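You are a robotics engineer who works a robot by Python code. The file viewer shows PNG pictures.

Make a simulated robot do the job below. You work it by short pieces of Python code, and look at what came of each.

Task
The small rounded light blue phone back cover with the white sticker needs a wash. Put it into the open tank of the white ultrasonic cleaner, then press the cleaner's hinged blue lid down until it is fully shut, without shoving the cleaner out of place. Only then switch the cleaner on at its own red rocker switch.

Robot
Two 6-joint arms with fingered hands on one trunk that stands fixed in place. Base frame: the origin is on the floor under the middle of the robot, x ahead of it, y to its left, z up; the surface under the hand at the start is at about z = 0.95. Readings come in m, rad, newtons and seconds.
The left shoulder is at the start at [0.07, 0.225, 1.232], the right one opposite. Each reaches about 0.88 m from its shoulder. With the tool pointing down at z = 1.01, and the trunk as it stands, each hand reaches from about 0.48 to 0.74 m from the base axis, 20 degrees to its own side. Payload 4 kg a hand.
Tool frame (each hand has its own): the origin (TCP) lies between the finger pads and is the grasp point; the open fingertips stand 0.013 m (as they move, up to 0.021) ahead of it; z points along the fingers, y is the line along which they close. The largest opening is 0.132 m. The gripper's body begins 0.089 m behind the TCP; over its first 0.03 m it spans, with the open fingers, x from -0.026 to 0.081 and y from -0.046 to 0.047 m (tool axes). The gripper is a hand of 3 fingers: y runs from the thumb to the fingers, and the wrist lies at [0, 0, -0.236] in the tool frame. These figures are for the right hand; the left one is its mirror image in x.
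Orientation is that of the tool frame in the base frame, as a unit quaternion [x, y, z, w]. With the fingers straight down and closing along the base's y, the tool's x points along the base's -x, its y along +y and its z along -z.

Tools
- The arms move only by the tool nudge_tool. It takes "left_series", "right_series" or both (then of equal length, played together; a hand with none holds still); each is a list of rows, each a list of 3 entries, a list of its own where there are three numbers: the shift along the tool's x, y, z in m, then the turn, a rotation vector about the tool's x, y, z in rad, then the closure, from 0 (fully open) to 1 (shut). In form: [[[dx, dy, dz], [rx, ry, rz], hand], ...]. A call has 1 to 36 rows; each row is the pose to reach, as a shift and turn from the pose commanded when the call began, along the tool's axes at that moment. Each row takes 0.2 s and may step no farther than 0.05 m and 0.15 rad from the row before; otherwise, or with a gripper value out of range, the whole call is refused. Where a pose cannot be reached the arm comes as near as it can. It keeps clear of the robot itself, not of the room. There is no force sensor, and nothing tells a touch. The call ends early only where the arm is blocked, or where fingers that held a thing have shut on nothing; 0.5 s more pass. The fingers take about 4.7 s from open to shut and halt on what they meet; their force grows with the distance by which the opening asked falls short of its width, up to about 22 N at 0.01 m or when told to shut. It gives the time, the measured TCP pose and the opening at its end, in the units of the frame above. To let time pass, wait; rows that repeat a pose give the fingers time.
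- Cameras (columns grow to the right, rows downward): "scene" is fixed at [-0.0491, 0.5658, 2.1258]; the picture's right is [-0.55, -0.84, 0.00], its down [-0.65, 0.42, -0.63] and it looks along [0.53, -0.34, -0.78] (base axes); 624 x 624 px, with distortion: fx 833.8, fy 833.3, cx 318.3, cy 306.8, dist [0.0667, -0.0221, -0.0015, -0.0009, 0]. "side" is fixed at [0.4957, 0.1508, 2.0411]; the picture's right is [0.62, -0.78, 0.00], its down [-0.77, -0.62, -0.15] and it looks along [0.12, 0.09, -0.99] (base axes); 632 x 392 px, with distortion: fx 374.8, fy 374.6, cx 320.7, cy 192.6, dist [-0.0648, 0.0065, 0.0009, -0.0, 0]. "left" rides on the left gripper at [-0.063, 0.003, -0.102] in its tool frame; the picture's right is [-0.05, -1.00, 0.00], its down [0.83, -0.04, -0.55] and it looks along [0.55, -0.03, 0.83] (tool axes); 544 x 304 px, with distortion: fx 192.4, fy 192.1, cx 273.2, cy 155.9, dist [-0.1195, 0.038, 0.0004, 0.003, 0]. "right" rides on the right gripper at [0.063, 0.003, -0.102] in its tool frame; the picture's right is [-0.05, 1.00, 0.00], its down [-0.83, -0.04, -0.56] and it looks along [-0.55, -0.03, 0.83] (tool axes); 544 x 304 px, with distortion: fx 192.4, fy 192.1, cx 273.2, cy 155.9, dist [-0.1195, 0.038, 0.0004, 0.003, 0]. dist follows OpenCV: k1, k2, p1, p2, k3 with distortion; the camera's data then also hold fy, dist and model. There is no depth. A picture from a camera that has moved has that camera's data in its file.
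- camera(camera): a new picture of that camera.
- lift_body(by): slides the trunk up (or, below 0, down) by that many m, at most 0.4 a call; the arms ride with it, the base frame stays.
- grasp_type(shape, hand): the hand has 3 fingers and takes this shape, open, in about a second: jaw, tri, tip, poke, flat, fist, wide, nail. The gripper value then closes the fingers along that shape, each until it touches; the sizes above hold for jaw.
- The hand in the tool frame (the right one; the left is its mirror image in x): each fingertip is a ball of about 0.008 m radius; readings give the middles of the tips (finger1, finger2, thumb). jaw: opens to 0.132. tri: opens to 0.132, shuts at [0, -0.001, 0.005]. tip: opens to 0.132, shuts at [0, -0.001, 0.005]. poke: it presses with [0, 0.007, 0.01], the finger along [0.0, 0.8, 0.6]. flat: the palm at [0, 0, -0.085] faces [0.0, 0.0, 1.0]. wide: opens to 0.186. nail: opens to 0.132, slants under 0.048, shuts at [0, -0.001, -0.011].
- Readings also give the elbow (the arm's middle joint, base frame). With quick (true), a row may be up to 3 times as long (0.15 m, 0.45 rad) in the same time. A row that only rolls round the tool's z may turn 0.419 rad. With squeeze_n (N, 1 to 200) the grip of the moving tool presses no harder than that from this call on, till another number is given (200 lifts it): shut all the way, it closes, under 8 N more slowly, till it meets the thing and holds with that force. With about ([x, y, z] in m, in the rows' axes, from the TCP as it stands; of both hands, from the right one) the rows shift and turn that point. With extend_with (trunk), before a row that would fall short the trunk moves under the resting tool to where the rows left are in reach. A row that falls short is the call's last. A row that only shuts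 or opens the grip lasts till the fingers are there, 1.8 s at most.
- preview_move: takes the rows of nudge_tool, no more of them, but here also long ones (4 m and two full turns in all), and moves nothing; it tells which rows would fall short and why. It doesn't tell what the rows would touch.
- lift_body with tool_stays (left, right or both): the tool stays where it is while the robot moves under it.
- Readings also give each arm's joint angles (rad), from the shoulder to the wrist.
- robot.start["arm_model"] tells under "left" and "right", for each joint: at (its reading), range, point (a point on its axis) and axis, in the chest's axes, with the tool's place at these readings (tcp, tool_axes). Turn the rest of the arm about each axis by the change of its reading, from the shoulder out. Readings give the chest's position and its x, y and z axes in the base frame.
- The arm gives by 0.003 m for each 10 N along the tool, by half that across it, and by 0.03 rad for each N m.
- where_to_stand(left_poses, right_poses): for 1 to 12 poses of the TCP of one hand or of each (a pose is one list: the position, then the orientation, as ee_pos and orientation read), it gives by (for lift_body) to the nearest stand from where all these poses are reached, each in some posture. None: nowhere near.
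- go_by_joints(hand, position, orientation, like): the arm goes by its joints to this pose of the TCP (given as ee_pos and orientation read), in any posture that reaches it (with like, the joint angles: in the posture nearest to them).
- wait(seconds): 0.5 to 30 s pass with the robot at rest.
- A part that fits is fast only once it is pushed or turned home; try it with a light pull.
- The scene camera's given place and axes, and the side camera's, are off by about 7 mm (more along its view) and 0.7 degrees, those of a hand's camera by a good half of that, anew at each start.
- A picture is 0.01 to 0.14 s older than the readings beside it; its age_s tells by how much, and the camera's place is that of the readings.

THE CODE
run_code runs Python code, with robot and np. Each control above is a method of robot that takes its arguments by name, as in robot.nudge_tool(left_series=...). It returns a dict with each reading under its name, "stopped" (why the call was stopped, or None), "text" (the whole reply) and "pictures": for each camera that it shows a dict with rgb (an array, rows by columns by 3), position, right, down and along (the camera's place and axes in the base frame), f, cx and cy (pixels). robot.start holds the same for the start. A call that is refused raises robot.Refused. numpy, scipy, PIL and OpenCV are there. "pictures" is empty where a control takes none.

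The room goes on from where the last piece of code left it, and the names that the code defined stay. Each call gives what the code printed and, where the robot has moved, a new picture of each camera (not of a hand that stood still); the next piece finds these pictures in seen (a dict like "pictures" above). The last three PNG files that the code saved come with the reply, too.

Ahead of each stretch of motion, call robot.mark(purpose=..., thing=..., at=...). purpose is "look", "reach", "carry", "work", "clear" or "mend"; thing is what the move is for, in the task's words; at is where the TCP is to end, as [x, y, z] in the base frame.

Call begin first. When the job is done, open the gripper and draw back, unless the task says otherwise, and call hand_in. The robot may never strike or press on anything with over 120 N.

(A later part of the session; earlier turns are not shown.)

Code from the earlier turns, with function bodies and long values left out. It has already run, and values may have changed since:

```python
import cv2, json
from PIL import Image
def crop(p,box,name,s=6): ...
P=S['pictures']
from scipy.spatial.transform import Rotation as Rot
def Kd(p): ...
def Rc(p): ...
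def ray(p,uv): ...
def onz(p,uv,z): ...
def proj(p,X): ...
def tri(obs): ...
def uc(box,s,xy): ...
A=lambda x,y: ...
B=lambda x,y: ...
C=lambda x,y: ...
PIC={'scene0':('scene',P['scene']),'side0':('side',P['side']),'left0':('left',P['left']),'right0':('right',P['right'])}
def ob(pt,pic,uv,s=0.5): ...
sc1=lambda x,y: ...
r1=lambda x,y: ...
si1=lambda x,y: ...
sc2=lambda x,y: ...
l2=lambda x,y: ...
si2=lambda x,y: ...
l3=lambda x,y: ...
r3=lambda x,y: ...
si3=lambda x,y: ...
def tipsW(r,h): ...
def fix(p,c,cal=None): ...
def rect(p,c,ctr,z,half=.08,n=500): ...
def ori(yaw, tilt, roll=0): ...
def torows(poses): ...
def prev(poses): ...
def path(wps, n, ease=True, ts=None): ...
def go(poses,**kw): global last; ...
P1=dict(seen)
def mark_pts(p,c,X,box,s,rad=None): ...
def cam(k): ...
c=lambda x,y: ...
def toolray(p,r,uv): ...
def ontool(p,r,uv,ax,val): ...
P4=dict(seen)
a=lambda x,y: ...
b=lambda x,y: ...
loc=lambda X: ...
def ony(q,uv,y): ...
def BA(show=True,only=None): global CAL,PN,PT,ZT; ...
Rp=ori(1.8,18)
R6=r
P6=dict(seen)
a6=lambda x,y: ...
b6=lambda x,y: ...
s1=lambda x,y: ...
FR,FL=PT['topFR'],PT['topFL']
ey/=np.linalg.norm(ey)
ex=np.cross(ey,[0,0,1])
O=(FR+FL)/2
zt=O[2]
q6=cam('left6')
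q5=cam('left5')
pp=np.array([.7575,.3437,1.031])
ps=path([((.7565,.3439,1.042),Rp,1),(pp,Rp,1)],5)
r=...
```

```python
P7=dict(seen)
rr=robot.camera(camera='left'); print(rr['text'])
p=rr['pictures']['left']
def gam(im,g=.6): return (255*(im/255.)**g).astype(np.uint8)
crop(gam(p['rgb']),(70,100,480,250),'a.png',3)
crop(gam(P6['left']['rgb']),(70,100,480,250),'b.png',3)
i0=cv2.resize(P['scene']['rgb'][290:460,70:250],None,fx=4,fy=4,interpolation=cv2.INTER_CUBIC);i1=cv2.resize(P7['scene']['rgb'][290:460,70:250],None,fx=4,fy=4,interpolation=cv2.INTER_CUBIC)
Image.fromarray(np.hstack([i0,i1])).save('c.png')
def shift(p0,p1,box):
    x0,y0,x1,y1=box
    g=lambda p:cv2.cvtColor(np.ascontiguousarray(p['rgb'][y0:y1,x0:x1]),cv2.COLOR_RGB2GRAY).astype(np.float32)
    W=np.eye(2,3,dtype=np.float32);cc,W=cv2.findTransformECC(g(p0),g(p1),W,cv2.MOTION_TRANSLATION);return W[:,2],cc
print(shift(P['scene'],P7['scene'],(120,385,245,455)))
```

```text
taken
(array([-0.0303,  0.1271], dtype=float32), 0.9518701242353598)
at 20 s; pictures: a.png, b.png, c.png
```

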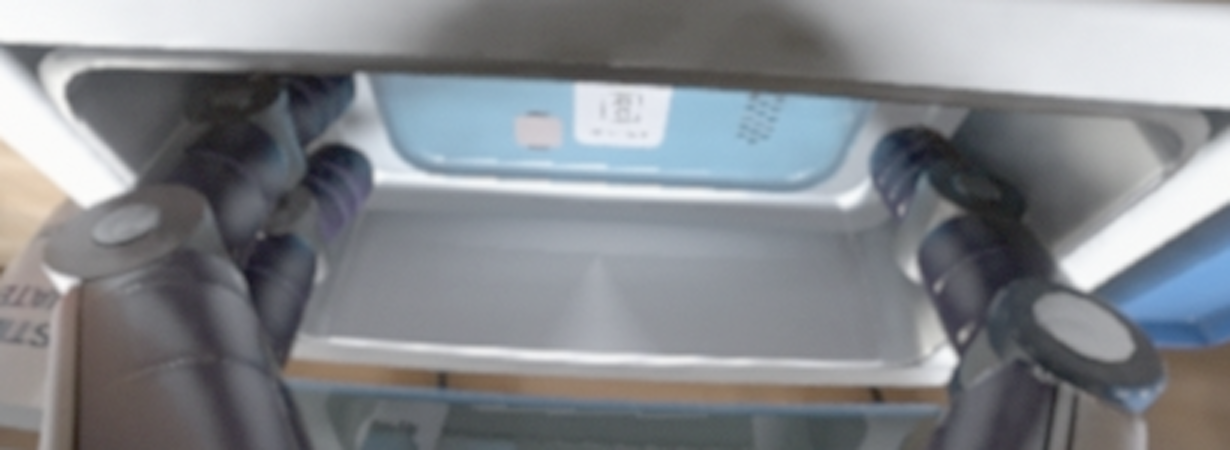

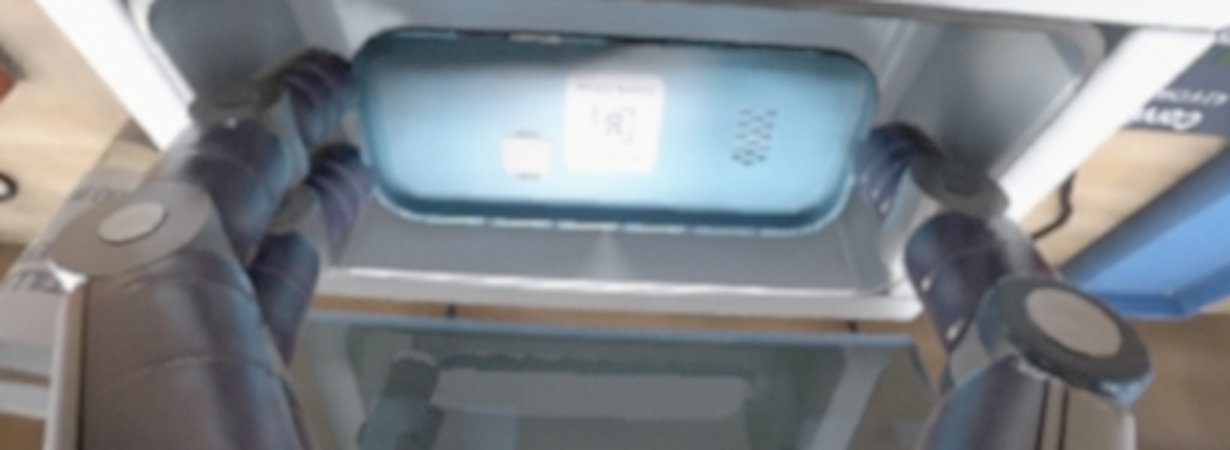

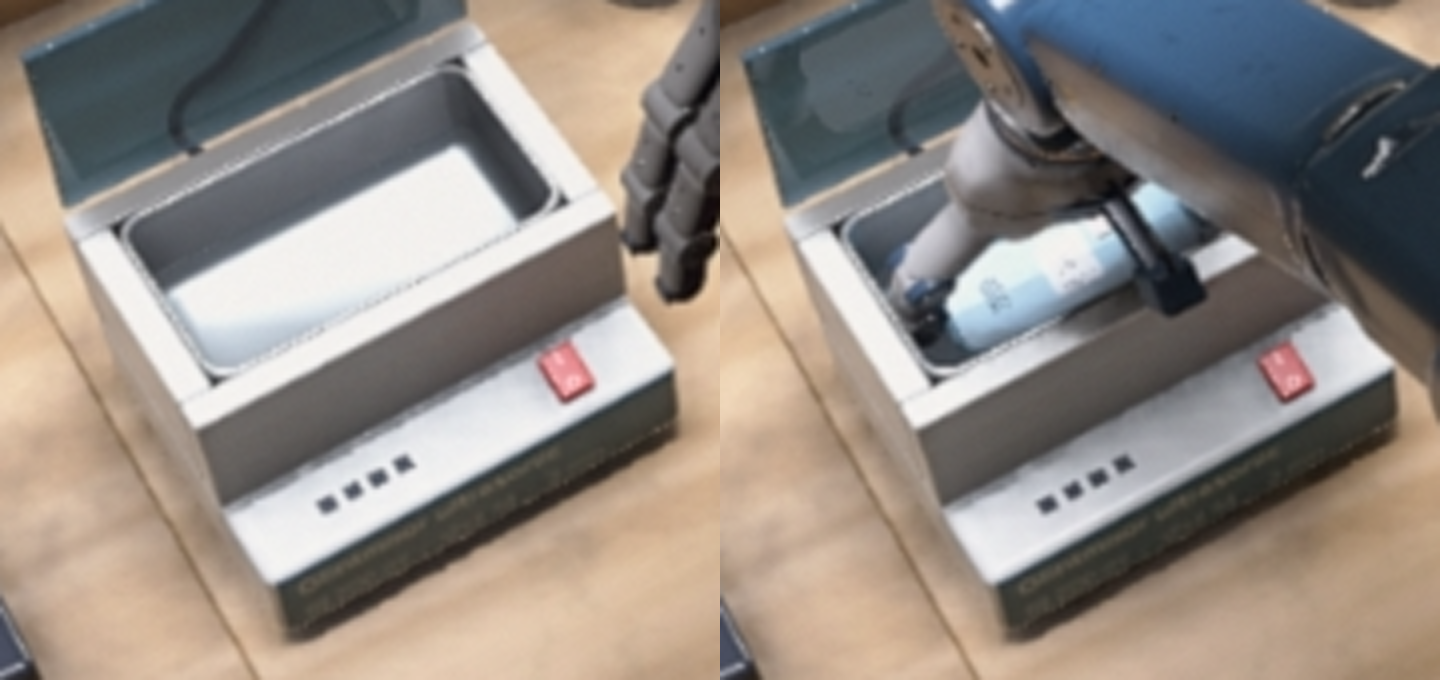

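```python
print('lid BL',[loc(tri([(cam('left6'),b6(*uv)),(cam('scene0'),A(129,508))])[0]) for uv in[(413,1060),(420,1075)]])
for k in('lidTL','lidTR','knob','topBL','switch','stepR','panelFR','led1','led4'): print(k,loc(PT[k]))
YAW=1.7
W=lambda x,y,z:np.array([O[0],O[1],0])+x*ex+y*ey+[0,0,z]
# line through thumb tip and near finger tip, made parallel to the hinge
MID=np.array([-.006,0,.005]); ROLL=-5.3
def lidpose(x,z,tilt,g=.15):
    R=ori(YAW,tilt,ROLL); return (W(x,0,z)-R.apply(MID),R,g)
p,R,g=lidpose(.135,1.16,40)
print([loc(p+R.apply(t)) for t in([-.012,.064,.005],[.012,.064,.005],[0,-.065,.004])])
for t in(36,40):
    prev([(pp+[-.006,.001,.05],Rp,.15),lidpose(.055,1.17,30),lidpose(.11,1.198,t),lidpose(.137,1.162,t)])
```

```text
lid BL [array([0.1209, 0.0893, 1.0593]), array([0.1191, 0.0893, 1.0622])]
lidTL [0.0986 0.0888 1.1739]
lidTR [ 0.0989 -0.0896  1.1739]
knob [ 0.1225 -0.0001  1.1592]
topBL [0.1175 0.0909 1.056 ]
switch [-0.0235 -0.0496  1.0041]
stepR [ 0.0002 -0.0907  0.9939]
panelFR [-0.039  -0.0897  0.9916]
led1 [-0.022   0.057   0.9976]
led4 [-0.0213  0.0232  0.9969]
[array([ 0.135 , -0.0643,  1.16  ]), array([ 0.1533, -0.062 ,  1.1753]), array([0.1343, 0.0653, 1.1607])]
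left hand would fall short: row 4 (row 4: the arm is stretched; short by 0.01 m and 0.0 rad; the last pose is in reach with the trunk moved by 0.05 m; with extend_with the robot looks for a place from which the rows are in reach)
left fingertips at the last pose, as now bent (base frame): [[0.835, 0.285, 1.161], [0.854, 0.288, 1.175], [0.83, 0.413, 1.163]]
every row is in reach
left fingertips at the last pose, as now bent (base frame): [[0.835, 0.285, 1.161], [0.853, 0.288, 1.176], [0.83, 0.413, 1.163]]
at 20 s; pictures: scene, side
```

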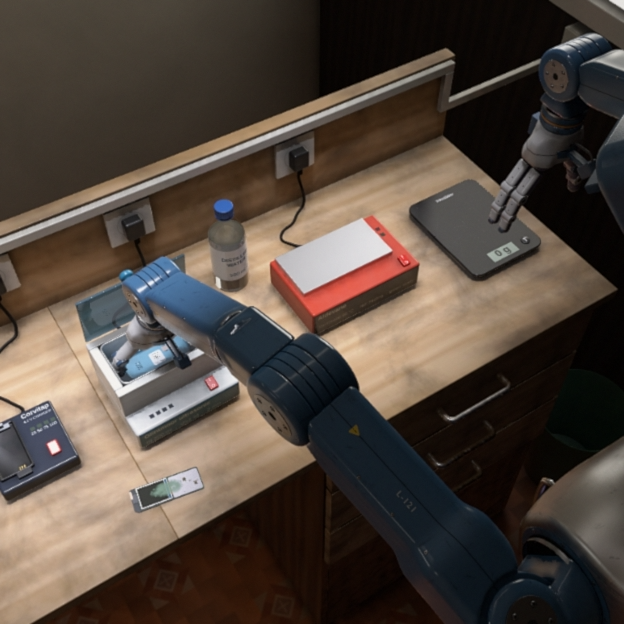

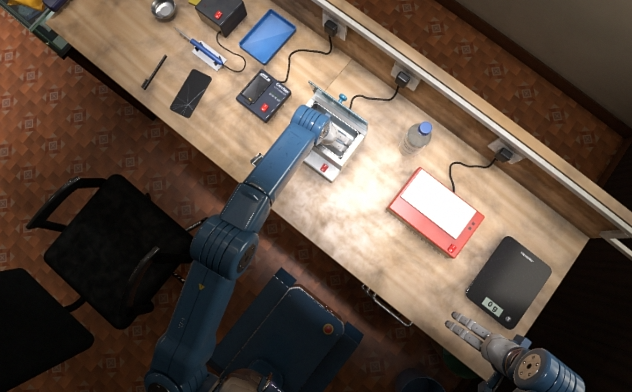

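```python
robot.mark(purpose='clear',thing='light blue phone back cover',at=(pp+[-.008,.001,.05]).tolist())
r=go([(pp+np.array(d),Rp,.15) for d in([-.0005,.0008,.005],[-.002,.001,.015],[-.005,.001,.031],[-.008,.001,.05])])
if r['stopped'] is None:
    end=lidpose(.136,1.162,40)
    robot.mark(purpose='reach',thing="cleaner's hinged blue lid",at=end[0].tolist())
    ps=path([lidpose(.048,1.155,28),lidpose(.072,1.197,35),lidpose(.111,1.196,39.5),end],14)
    prev(ps)
    r=go(ps,squeeze_n=200)
```

```text
stopped: None
time_s: 21.8
left_ee_pos: [0.7501, 0.3467, 1.0811]
left_orientation: [0.988, 0.015, 0.152, 0.0]
left_finger_gap: 0.1125
left_shape: jaw
left_fingertips: [[-0.0127, 0.0639, 0.0055], [0.0113, 0.0638, 0.0044], [0.0005, -0.0652, 0.0035]]
left_joint angles: [2.178, 0.225, 0.0, 0.906, -0.084, -0.941, -1.71]
left_elbow: [0.3473, 0.2977, 1.3885]
left joints allow a turn about the tool's z of: [1.222, -4.712]
trunk travel left (down, up): [-0.765, 0.075]
chest position: [0.0235, 0.0002, 1.2324]
chest axes: [[0.9998, 0.0, -0.0193], [0.0, 1.0, 0.0], [0.0193, 0.0, 0.9998]]
err [0.0006 0.002  0.0001] [-0.0048  0.0088 -0.0018]
tips [[0.7415 0.2825 1.0723]
 [0.7641 0.2833 1.0806]
 [0.7497 0.4119 1.0776]]
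every row is in reach
left fingertips at the last pose, as now bent (base frame): [[0.834, 0.283, 1.162], [0.852, 0.286, 1.177], [0.829, 0.413, 1.163]]
stopped: None
time_s: 25.7
left_ee_pos: [0.8325, 0.3477, 1.1679]
left_orientation: [0.939, 0.056, 0.34, 0.011]
left_finger_gap: 0.1124
left_shape: jaw
left_fingertips: [[-0.0127, 0.0639, 0.0055], [0.0113, 0.0638, 0.0044], [0.0005, -0.0652, 0.0035]]
left_joint angles: [2.201, 0.213, 0.0, 0.812, 0.0, -0.675, -1.669]
left_elbow: [0.3408, 0.2908, 1.3947]
left joints allow a turn about the tool's z of: [1.222, -4.538]
trunk travel left (down, up): [-0.765, 0.075]
chest position: [0.0233, 0.0002, 1.2325]
chest axes: [[0.9998, 0.0, -0.0192], [0.0, 1.0, 0.0], [0.0192, 0.0, 0.9998]]
err [-0.0004  0.0001 -0.0018] [ 0.0003  0.0041 -0.0029]
tips [[0.8326 0.2829 1.1593]
 [0.8502 0.2857 1.1755]
 [0.8288 0.4126 1.1617]]
at 26 s; pictures: scene, left, side
```

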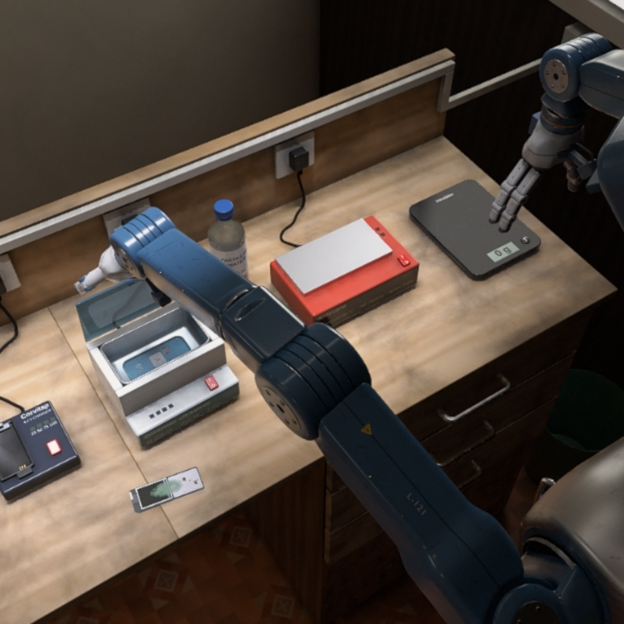

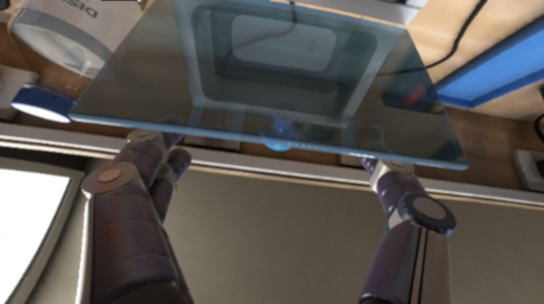

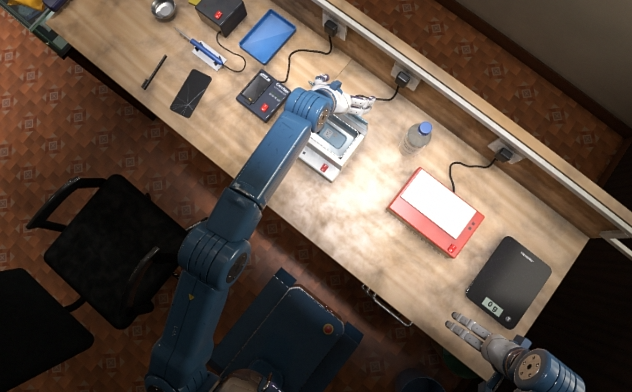

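```python
P8=dict(seen)
H=np.array([.1195,1.058])
wps=[]
for ang,rho,t in[(88,.102,40),(75,.100,39),(60,.099,36),(45,.099,32),(30,.099,28),(17,.099,25.5),(5.2,.099,25)]:
    an=np.radians(ang);wps.append(lidpose(H[0]-rho*np.cos(an),H[1]+rho*np.sin(an),t))
ps=path(wps,24)
pr=prev(ps)
robot.mark(purpose='work',thing="cleaner's hinged blue lid",at=ps[-1][0].tolist())
if 'every row' in pr['text']: r=go(ps)
```

```text
every row is in reach
left fingertips at the last pose, as now bent (base frame): [[0.719, 0.28, 1.067], [0.74, 0.283, 1.077], [0.714, 0.41, 1.068]]
stopped: None
time_s: 30.9
left_ee_pos: [0.7209, 0.3444, 1.0784]
left_orientation: [0.974, 0.06, 0.219, 0.004]
left_finger_gap: 0.1121
left_shape: jaw
left_fingertips: [[-0.0127, 0.0639, 0.0055], [0.0113, 0.0638, 0.0044], [0.0005, -0.0652, 0.0035]]
left_joint angles: [2.375, 0.274, 0.0, 1.319, -0.194, -0.588, -1.552]
left_elbow: [0.3063, 0.3109, 1.436]
left joints allow a turn about the tool's z of: [1.396, -4.538]
trunk travel left (down, up): [-0.765, 0.075]
chest position: [0.0229, -0.0005, 1.2319]
chest axes: [[0.9998, 0.0, -0.0181], [0.0, 1.0, 0.0005], [0.0181, -0.0005, 0.9998]]
err [ 0.0011 -0.      0.0044] [ 0.0056 -0.0051  0.0021]
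tips [[0.7192 0.2796 1.0702]
 [0.7403 0.2825 1.0814]
 [0.7153 0.4093 1.0732]]
at 31 s; pictures: scene, left, side
```

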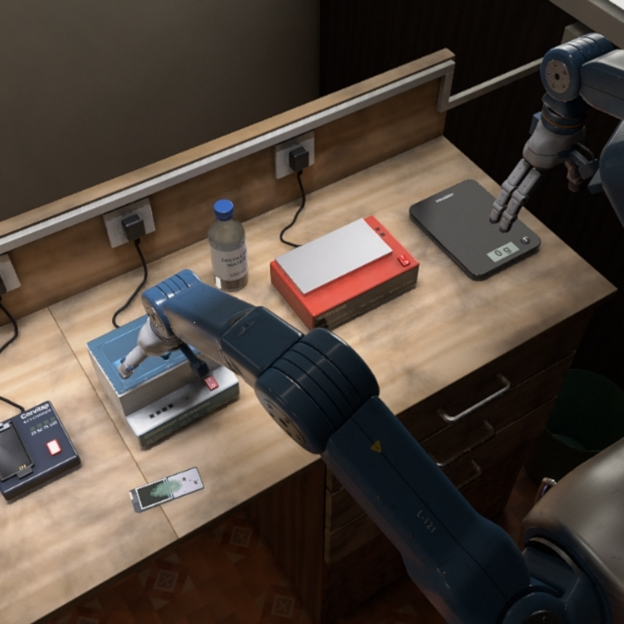

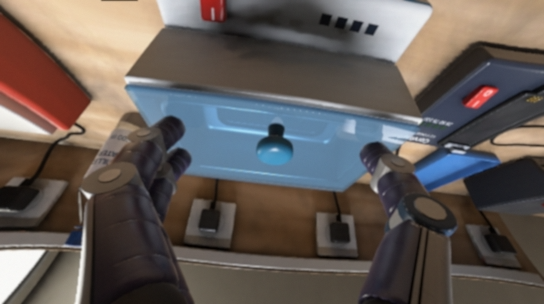

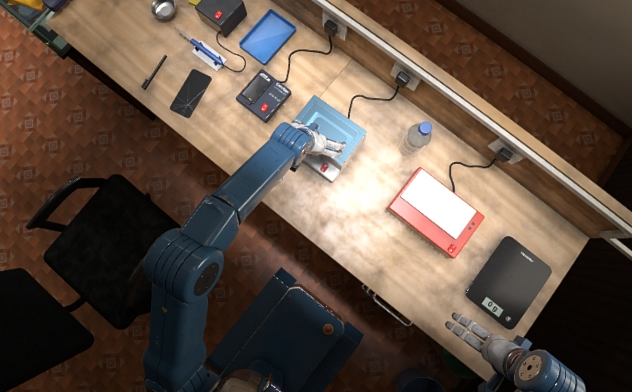

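```python
P9=dict(seen);R9=last
crop(P9['left'],(110,0,290,200),'a.png',6)
crop(P9['left'],(280,0,460,200),'b.png',6)
crop(P9['scene'],(70,290,250,460),'c.png',6)
print(shift(P['scene'],P9['scene'],(120,395,200,455)))
```

```text
(array([0.1215, 0.2942], dtype=float32), 0.6868041537566719)
at 31 s; pictures: a.png, b.png, c.png
```

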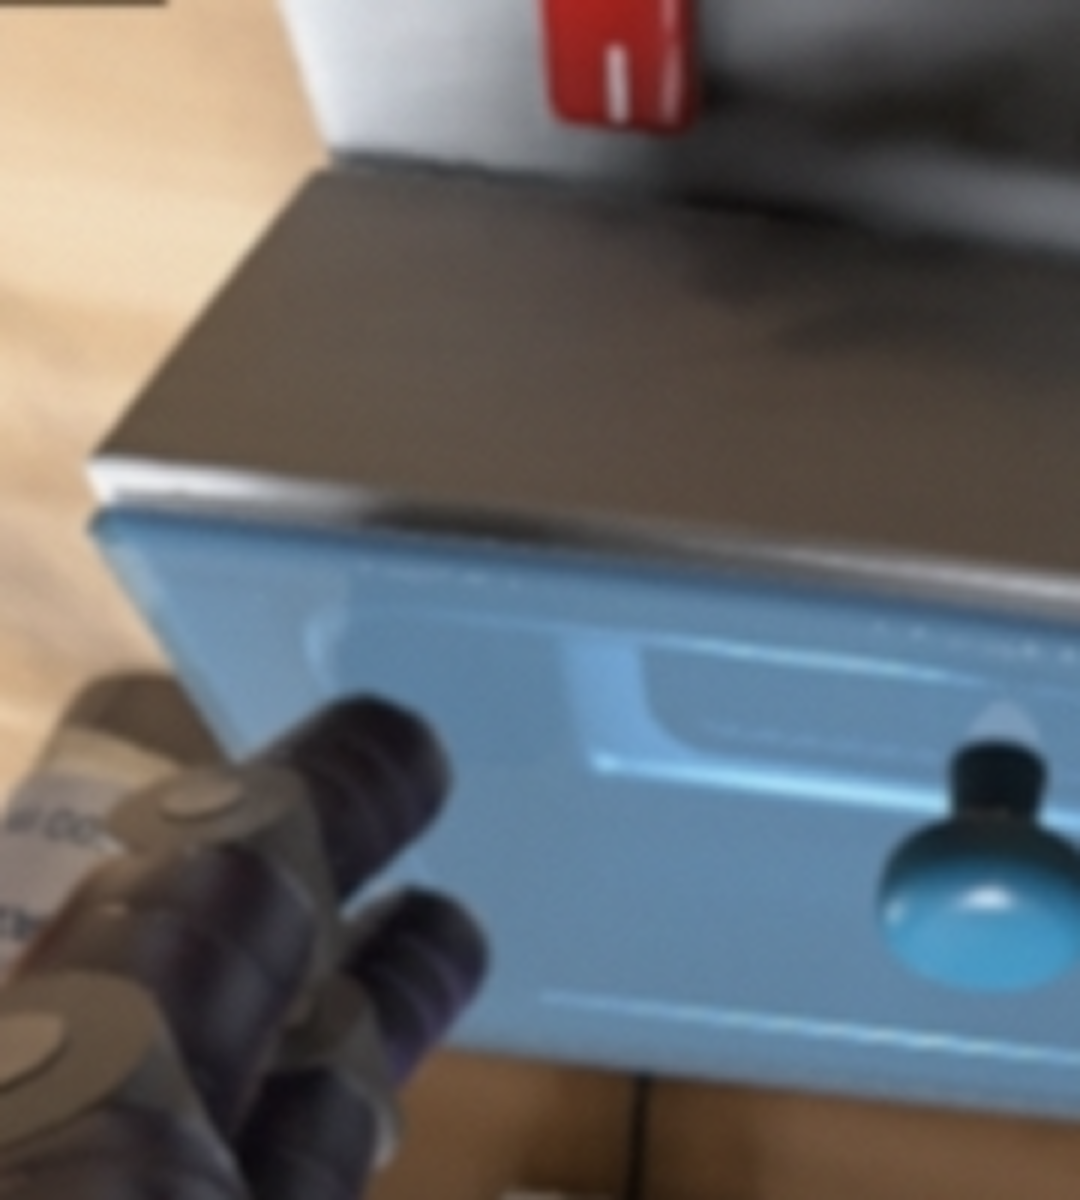

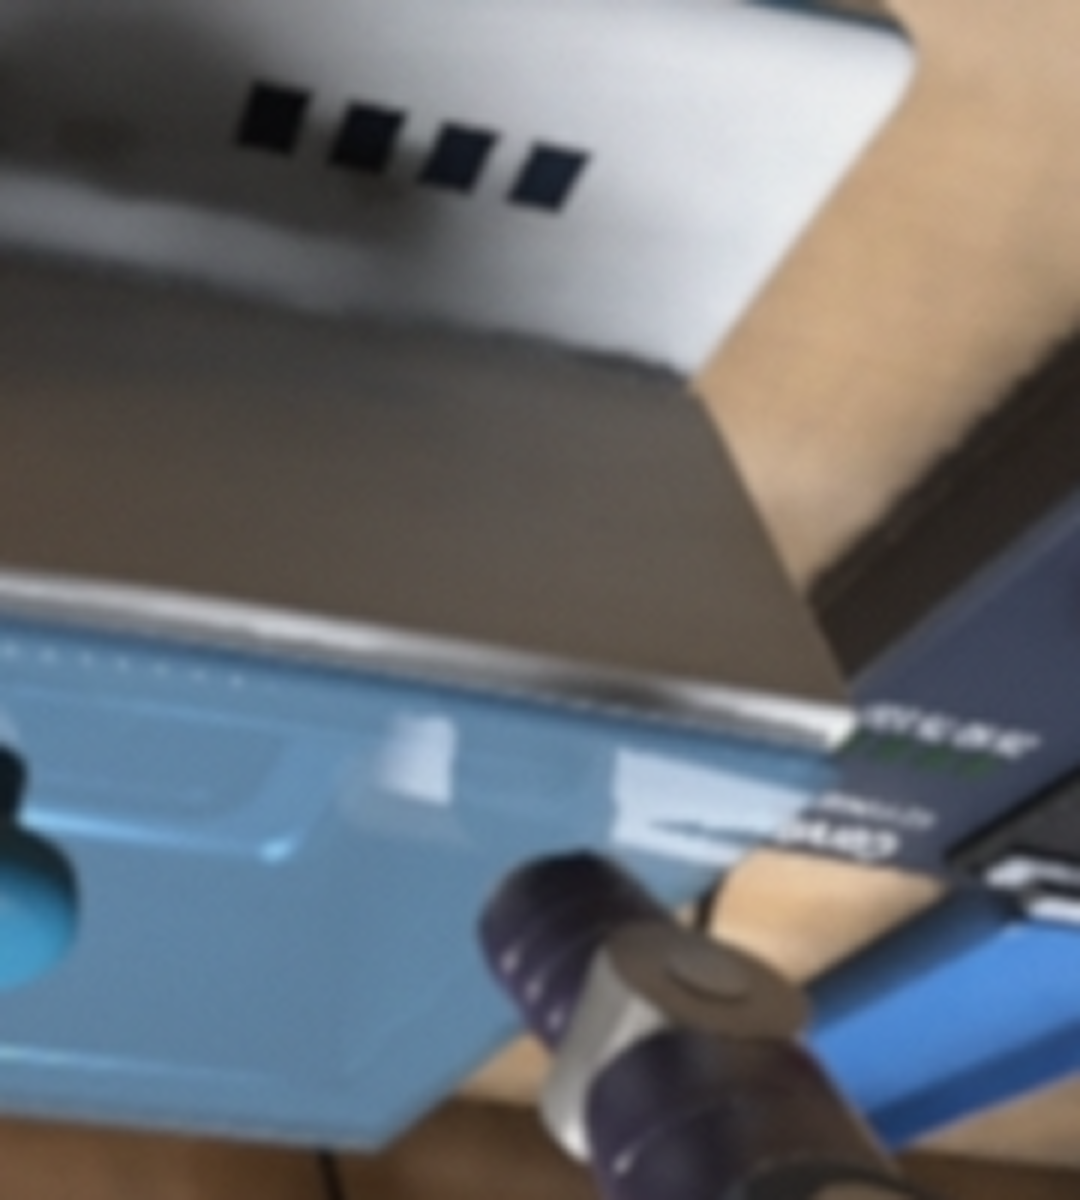

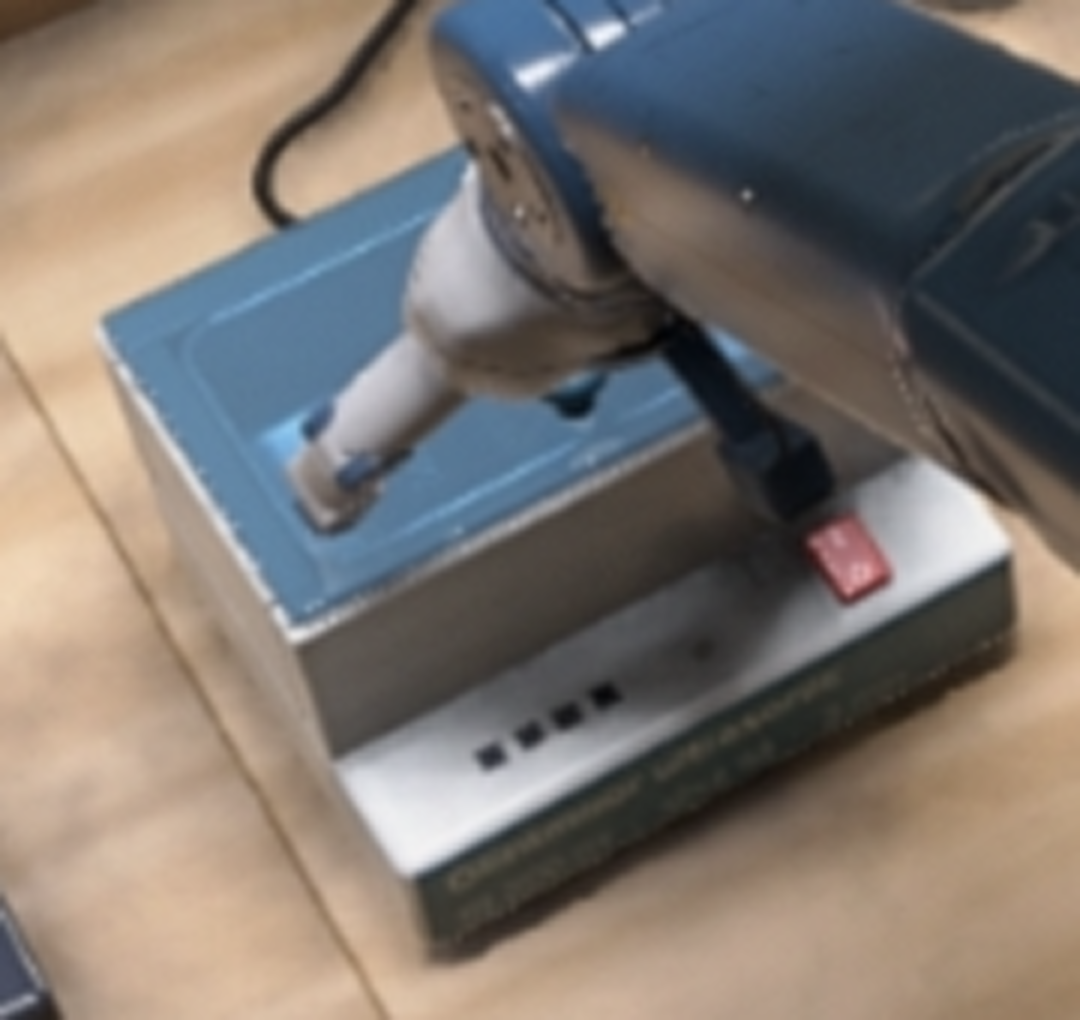

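```python
PIC['left9']=('left',P9['left']);PIC['scene9']=('scene',P9['scene']);PIC['left4']=('left',P4['left'])
a9=lambda x,y:uc((110,0),6,(x,y)); b9=lambda x,y:uc((280,0),6,(x,y)); c9=lambda x,y:uc((70,290),6,(x,y))
ob('led4','left9',b9(275,120),.4);ob('led1','left9',b9(549,178),.4);ob('topFR','left9',a9(84,459));ob('topFL','left9',b9(862,712),.8)
ob('stepR','left9',a9(334,155),.8);ob('stepL','left9',b9(692,380),.8)
ob('I','left9',a9(617,83),.5);ob('I','scene0',uc((195,365),14,(203,200)),.5);ob('I','left1',uc((280,165),5,(286,546)),.5)
ob('Oo','scene0',uc((195,365),14,(251,289)),.5);ob('Oo','left1',uc((280,165),5,(307,513)),.5);ob('Oo','right0',uc((505,112),14,(1255-980,215)),.7)
BA(only=['I','Oo'])
FR,FL=PT['topFR'],PT['topFL'];ey=(FL-FR)*[1,1,0];ey/=np.linalg.norm(ey); ex=np.cross(ey,[0,0,1]); O=(FR+FL)/2
for k in('I','Oo','switch','led1','led4','stepR','panelFR'): print(k,loc(PT[k]))
q9=cam('left9')
print('lid FL top',loc(tri([(q9,b9(838,775)),(cam('scene9'),c9(298,616))])[0]),'lid BL top',loc(tri([(q9,b9(383,1150)),(cam('scene9'),c9(103,318))])[0]))
print('lid FR top/bottom',loc(ony(q9,a9(88,525),-.0893)),loc(ony(q9,a9(108,505),-.0893)),'BL',loc(ony(q9,b9(383,1150),.0893)),'FL',loc(ony(q9,b9(838,775),.0893)))
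print('rocker rear corners',loc(onz(q9,a9(553,120),PT['I'][2])),loc(onz(q9,a9(680,130),PT['I'][2])))
crop(P4['left'],(310,250,370,304),'a.png',14)
```

```text
cost 41.631859767646546 table 0.9489022694413941
scene [ 0.0051 -0.0005  0.0009 -0.0007  0.0009 -0.0091]
side [-0.0005 -0.0006 -0.0005  0.0004 -0.0078 -0.0013]
left [-0.0018 -0.0038  0.0024 -0.0056  0.0023 -0.0021]
right [ 0.0004  0.0009 -0.0029 -0.001   0.0006  0.0016]
left0 pose noise (base) [-0.0013 -0.0003  0.0003]
right0 pose noise (base) [0.0001 0.0001 0.0003]
left1 pose noise (base) [ 0.0002  0.0002 -0.0004]
left2 pose noise (base) [-0.001   0.0001  0.0004]
left5 pose noise (base) [ 0.0002 -0.0009  0.0001]
left6 pose noise (base) [-0.0005 -0.0005  0.0003]
left9 pose noise (base) [ 0.0012 -0.0007  0.0002]
left4 pose noise (base) [ 0. -0. -0.]
I [0.6799 0.293  1.0051]
Oo [0.6684 0.2934 1.0022]
[('rf2', 'scene0', array([ 1. , -0.8])), ('lf1', 'scene0', array([1.4, 0.3])), ('lf2', 'scene0', array([1.6, 0.1])), ('seam', 'side0', array([-0.9,  0.5])), ('topFR', 'right0', array([0.9, 0.4])), ('tankBR', 'right0', array([-1.1, -0.9])), ('lt1', 'scene1', array([ 2.2, -1.2])), ('panelFR', 'left2', array([-1.4, -0.3])), ('tip', 'left', array([-0.2, -1.9])), ('tip', 'left', array([ 0.9, -0.6])), ('tip', 'left', array([ 0.9, -0.5]))]
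I [-0.017  -0.0498  1.0051]
Oo [-0.0285 -0.0491  1.0022]
switch [-0.0233 -0.0496  1.0038]
led1 [-0.0205  0.057   0.996 ]
led4 [-0.021   0.0236  0.9973]
stepR [-0.     -0.0904  0.994 ]
panelFR [-0.0388 -0.0897  0.9914]
lid FL top [0.0026 0.0881 1.0607] lid BL top [0.1155 0.0892 1.061 ]
lid FR top/bottom [ 0.0025 -0.0893  1.0599] [ 0.0031 -0.0893  1.0564] BL [0.1155 0.0893 1.061 ] FL [0.0038 0.0893 1.0599]
rocker rear corners [-0.0124 -0.0573  1.0051] [-0.013  -0.0433  1.0051]
at 31 s; pictures: a.png
```

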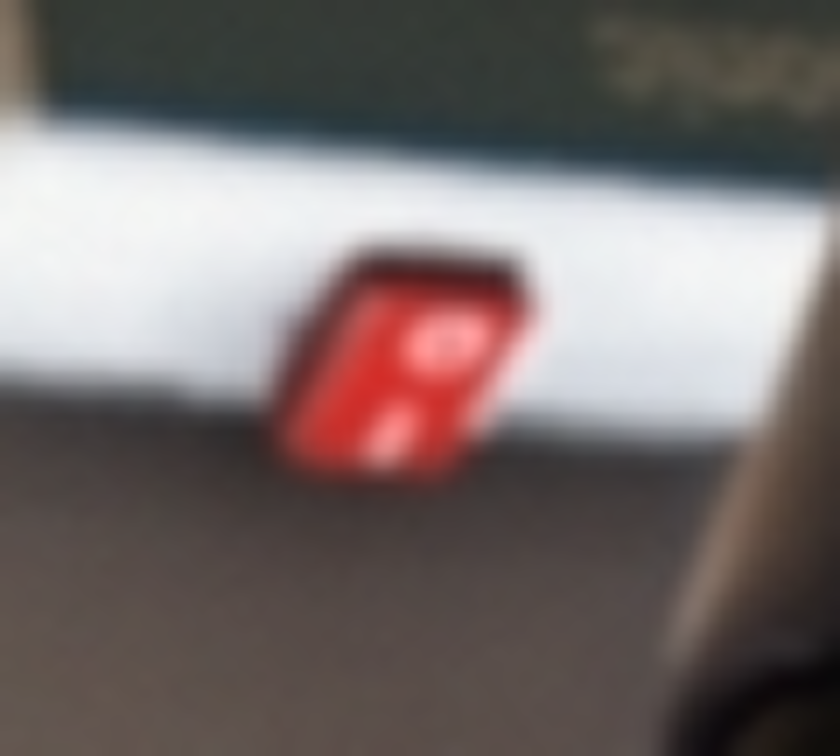

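```python
TH=np.array([0,-.0652,.004])
def thumbpose(x,y,z,tilt,al,roll=ROLL):
    R=Rot.from_rotvec(ex*np.radians(al))*ori(YAW,tilt,roll); return (W(x,y,z)-R.apply(TH),R,.15)
print('hot plate corner',onz(cam('side0'),si1(28,395),1.01))
end=thumbpose(-.017,-.0500,1.025,20,-8)
ps=path([thumbpose(.012,.063,1.088,25,0),thumbpose(-.024,.012,1.087,23,-3),thumbpose(-.022,-.044,1.052,20.5,-7),end],14)
pr=prev(ps)
robot.mark(purpose='reach',thing="cleaner's red rocker switch",at=end[0].tolist())
if 'every row' in pr['text']: r=go(ps)
```

```text
hot plate corner [0.6907 0.0837 1.01  ]
every row is in reach
left fingertips at the last pose, as now bent (base frame): [[0.684, 0.165, 1.042], [0.707, 0.169, 1.05], [0.68, 0.293, 1.025]]
stopped: None
time_s: 34.0
left_ee_pos: [0.6855, 0.2296, 1.0397]
left_orientation: [0.98, 0.073, 0.169, 0.073]
left_finger_gap: 0.1121
left_shape: jaw
left_fingertips: [[-0.0127, 0.0639, 0.0055], [0.0113, 0.0638, 0.0044], [0.0005, -0.0652, 0.0035]]
left_joint angles: [2.382, 0.089, 0.0, 1.477, 0.157, -0.546, -1.618]
left_elbow: [0.3112, 0.2538, 1.445]
left joints allow a turn about the tool's z of: [1.396, -4.538]
trunk travel left (down, up): [-0.765, 0.075]
chest position: [0.023, -0.001, 1.2328]
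chest axes: [[0.9998, 0.0, -0.0192], [0.0, 1.0, 0.0], [0.0192, 0.0, 0.9998]]
err [-0.0005  0.0001 -0.0001] [0.0016 0.0042 0.0019]
tips [[0.6831 0.1643 1.0412]
 [0.7051 0.1685 1.0499]
 [0.6794 0.2931 1.0257]]
at 34 s; pictures: scene, left, side
```

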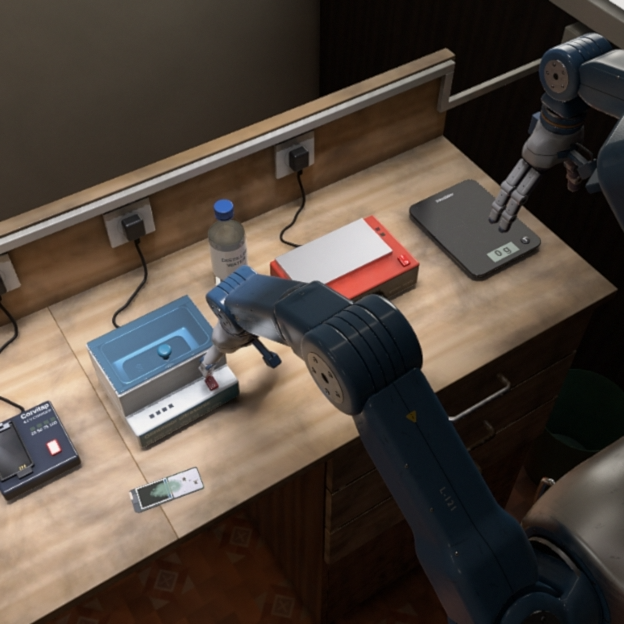

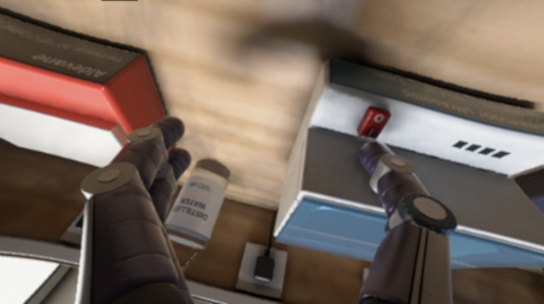

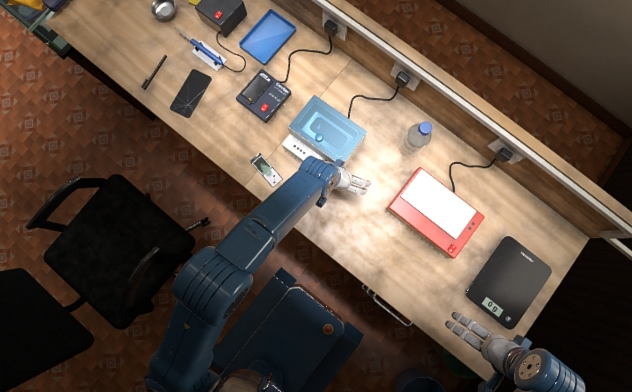

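```python
P10=dict(seen);R10=last
t=tipsW(R10,'left')[2]
X=[t,np.r_[t[:2],1.005],PT['led1'],PT['led4'],PT['topFR'],W(.0025,-.0893,1.0602)]
Image.fromarray(mark_pts(P10['left'],'left',X,(280,70,520,230),5)).save('a.png')
crop(P10['left'],(340,95,420,180),'b.png',10)
Image.fromarray(mark_pts(P10['scene'],'scene',[t,W(.0026,.0881,1.0607)],(70,290,250,460),6)).save('c.png')
```

```text
at 34 s; pictures: a.png, b.png, c.png
```

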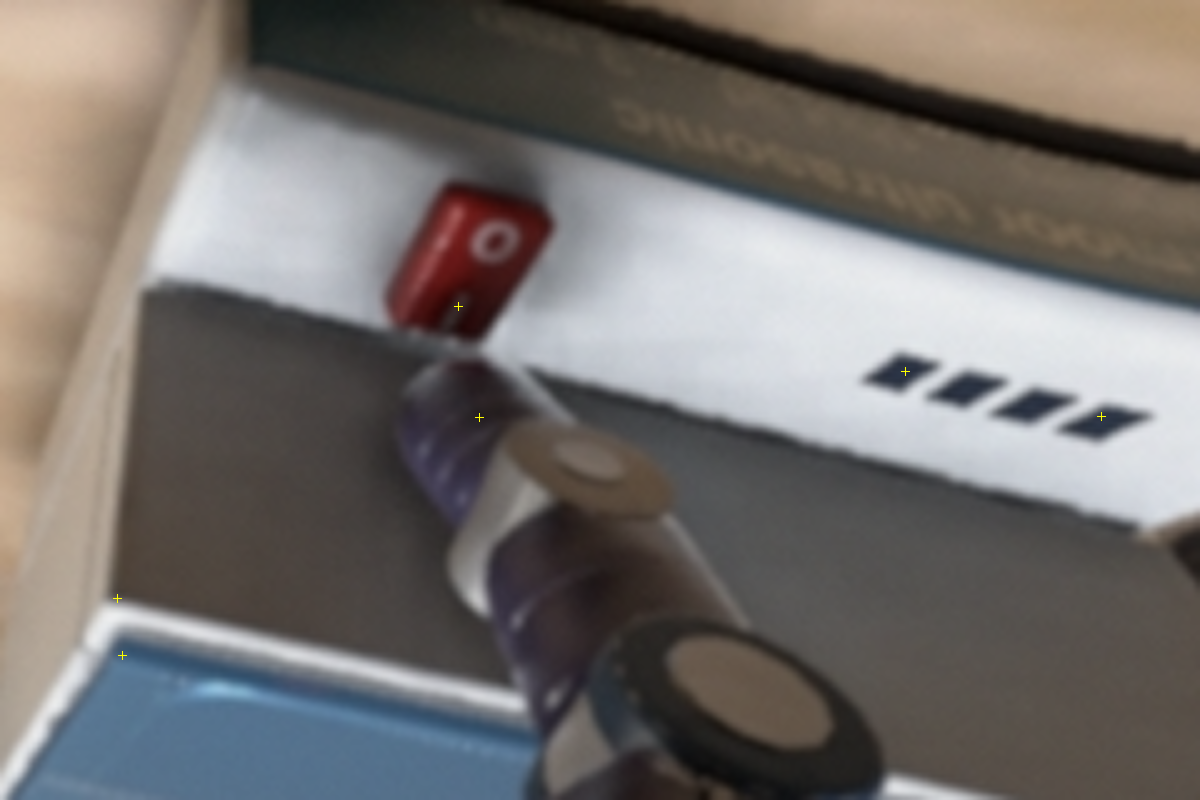

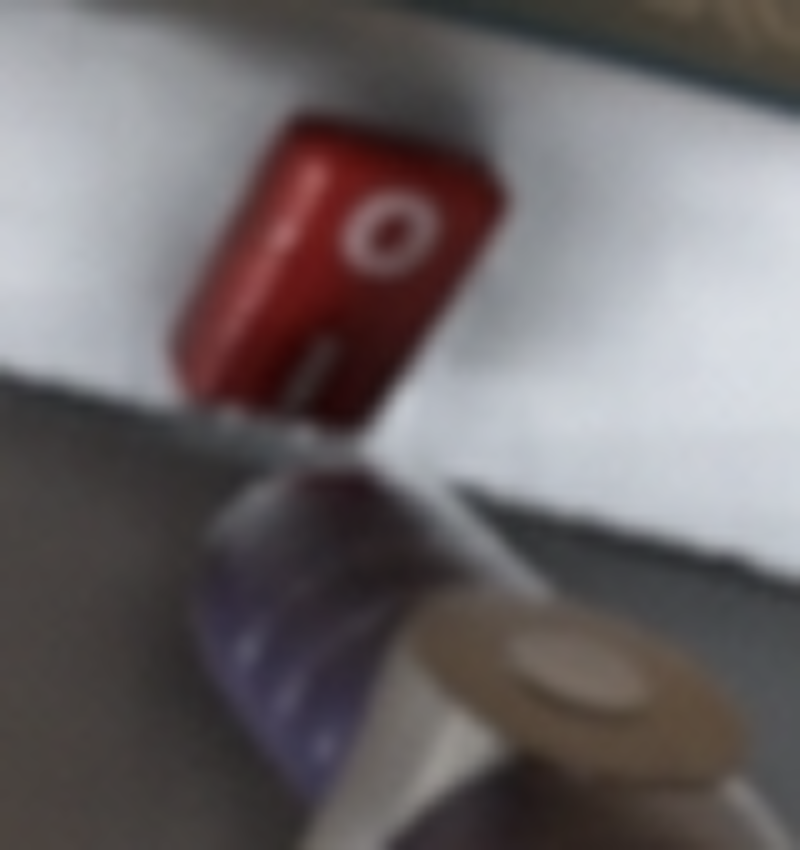

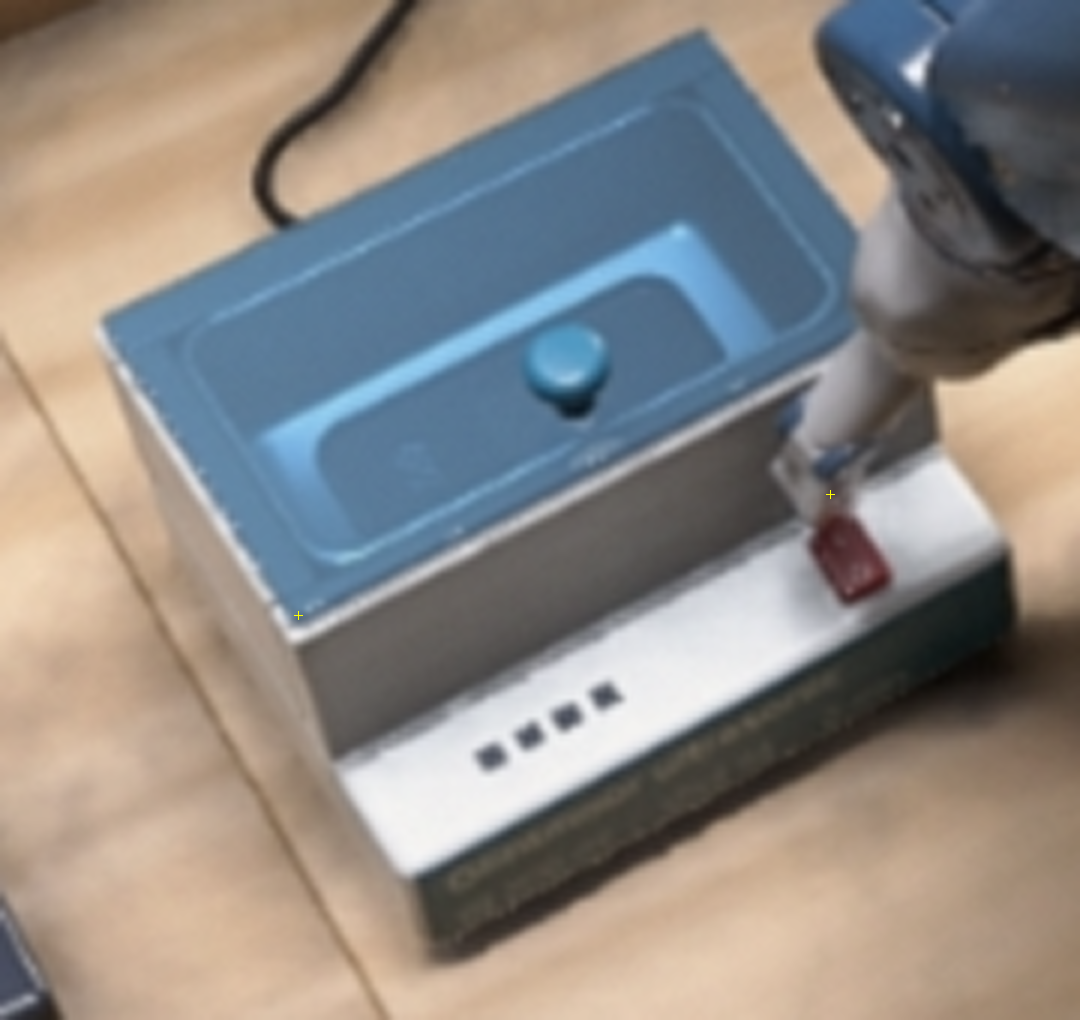

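```python
end=thumbpose(-.0162,-.0500,1.009,20,-8)
robot.mark(purpose='work',thing="cleaner's red rocker switch",at=end[0].tolist())
r=go(path([end],6))
p=robot.camera(camera='left')['pictures']['left']
crop(p,(280,70,520,230),'a.png',5)
```

```text
stopped: None
time_s: 35.5
left_ee_pos: [0.6875, 0.23, 1.029]
left_orientation: [0.98, 0.069, 0.174, 0.068]
left_finger_gap: 0.1122
left_shape: jaw
left_fingertips: [[-0.0127, 0.0639, 0.0055], [0.0113, 0.0638, 0.0044], [0.0005, -0.0652, 0.0035]]
left_joint angles: [2.358, 0.082, 0.0, 1.48, 0.154, -0.513, -1.62]
left_elbow: [0.3204, 0.2505, 1.4354]
left joints allow a turn about the tool's z of: [1.396, -4.538]
trunk travel left (down, up): [-0.765, 0.075]
chest position: [0.0219, -0.0003, 1.2316]
chest axes: [[0.9998, 0.0, -0.0182], [0.0, 1.0, 0.0007], [0.0182, -0.0007, 0.9998]]
err [0.0007 0.0005 0.0052] [ 0.0135 -0.0055 -0.0035]
tips [[0.6847 0.1647 1.0297]
 [0.7067 0.1687 1.0387]
 [0.6819 0.2937 1.0157]]
at 35 s; pictures: scene, left, side, a.png
```

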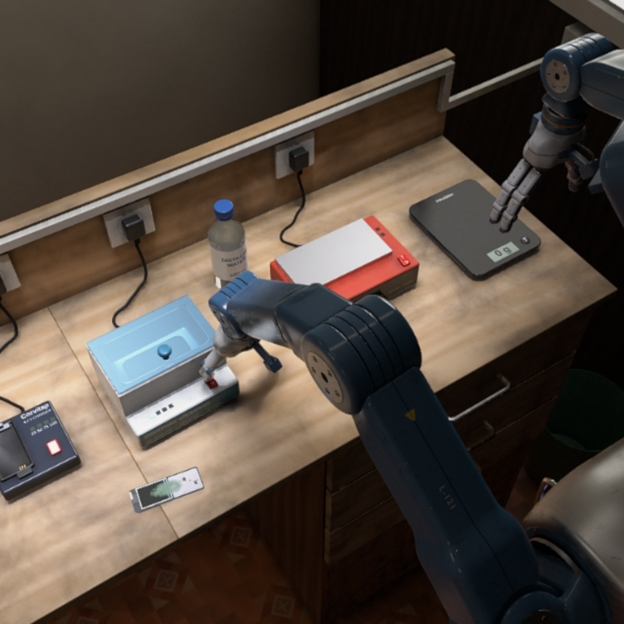

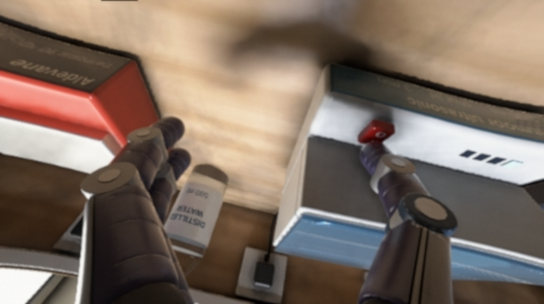

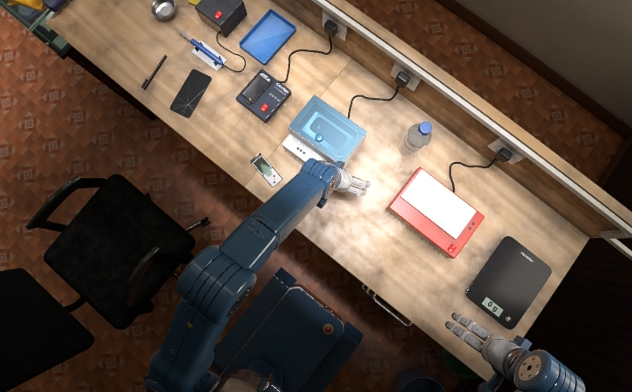

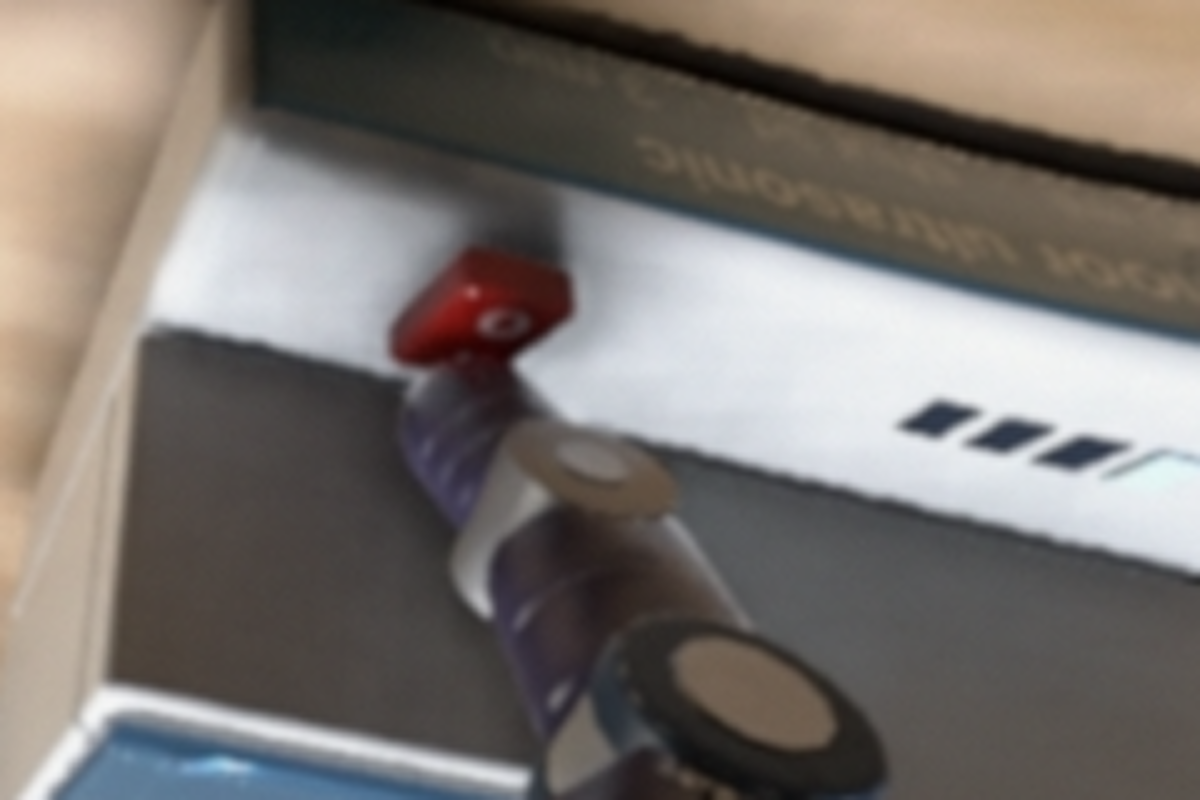

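```python
w1=thumbpose(-.0175,-.05,1.035,20,-8)
endp=np.array([.585,.215,1.18])
robot.mark(purpose='clear',thing="cleaner's red rocker switch",at=endp.tolist())
r=go(path([w1,(endp,ori(YAW,12,ROLL),0.)],11))
ps_=robot.camera(camera='scene')['pictures']['scene'];pl=robot.camera(camera='left')['pictures']['left'];pd=robot.camera(camera='side')['pictures']['side']
Image.fromarray(mark_pts(ps_,'scene',[PT['topFL'],PT['topFR'],PT['panelFL'],PT['panelFR'],W(.0026,.0881,1.0607)],(70,290,250,460),6)).save('a.png')
crop(pl,(270,70,470,230),'b.png',5)
Image.fromarray(cv2.resize(cv2.absdiff(pd['rgb'],P['side']['rgb']),None,fx=2,fy=2)).save('c.png')
```

```text
stopped: None
time_s: 38.1
left_ee_pos: [0.5863, 0.2161, 1.1802]
left_orientation: [0.993, 0.062, 0.105, 0.005]
left_finger_gap: 0.1317
left_shape: jaw
left_fingertips: [[-0.0114, 0.0743, 0.0052], [0.0115, 0.073, 0.0053], [0.0003, -0.0756, 0.0035]]
left_joint angles: [2.796, -0.028, 0.0, 1.649, 0.026, -0.916, -1.447]
left_elbow: [0.2095, 0.2151, 1.5258]
left joints allow a turn about the tool's z of: [1.571, -4.363]
trunk travel left (down, up): [-0.765, 0.075]
chest position: [0.0239, 0.0009, 1.2316]
chest axes: [[0.9998, 0.0, -0.0189], [0.0, 1.0, 0.0], [0.0189, 0.0, 0.9998]]
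err [0.0013 0.0011 0.0002] [-0.0036 -0.0012  0.0022]
tips [[0.5854 0.141  1.1745]
 [0.6075 0.1451 1.1791]
 [0.5781 0.2912 1.1751]]
at 38 s; pictures: scene, left, side, a.png, b.png, c.png
```

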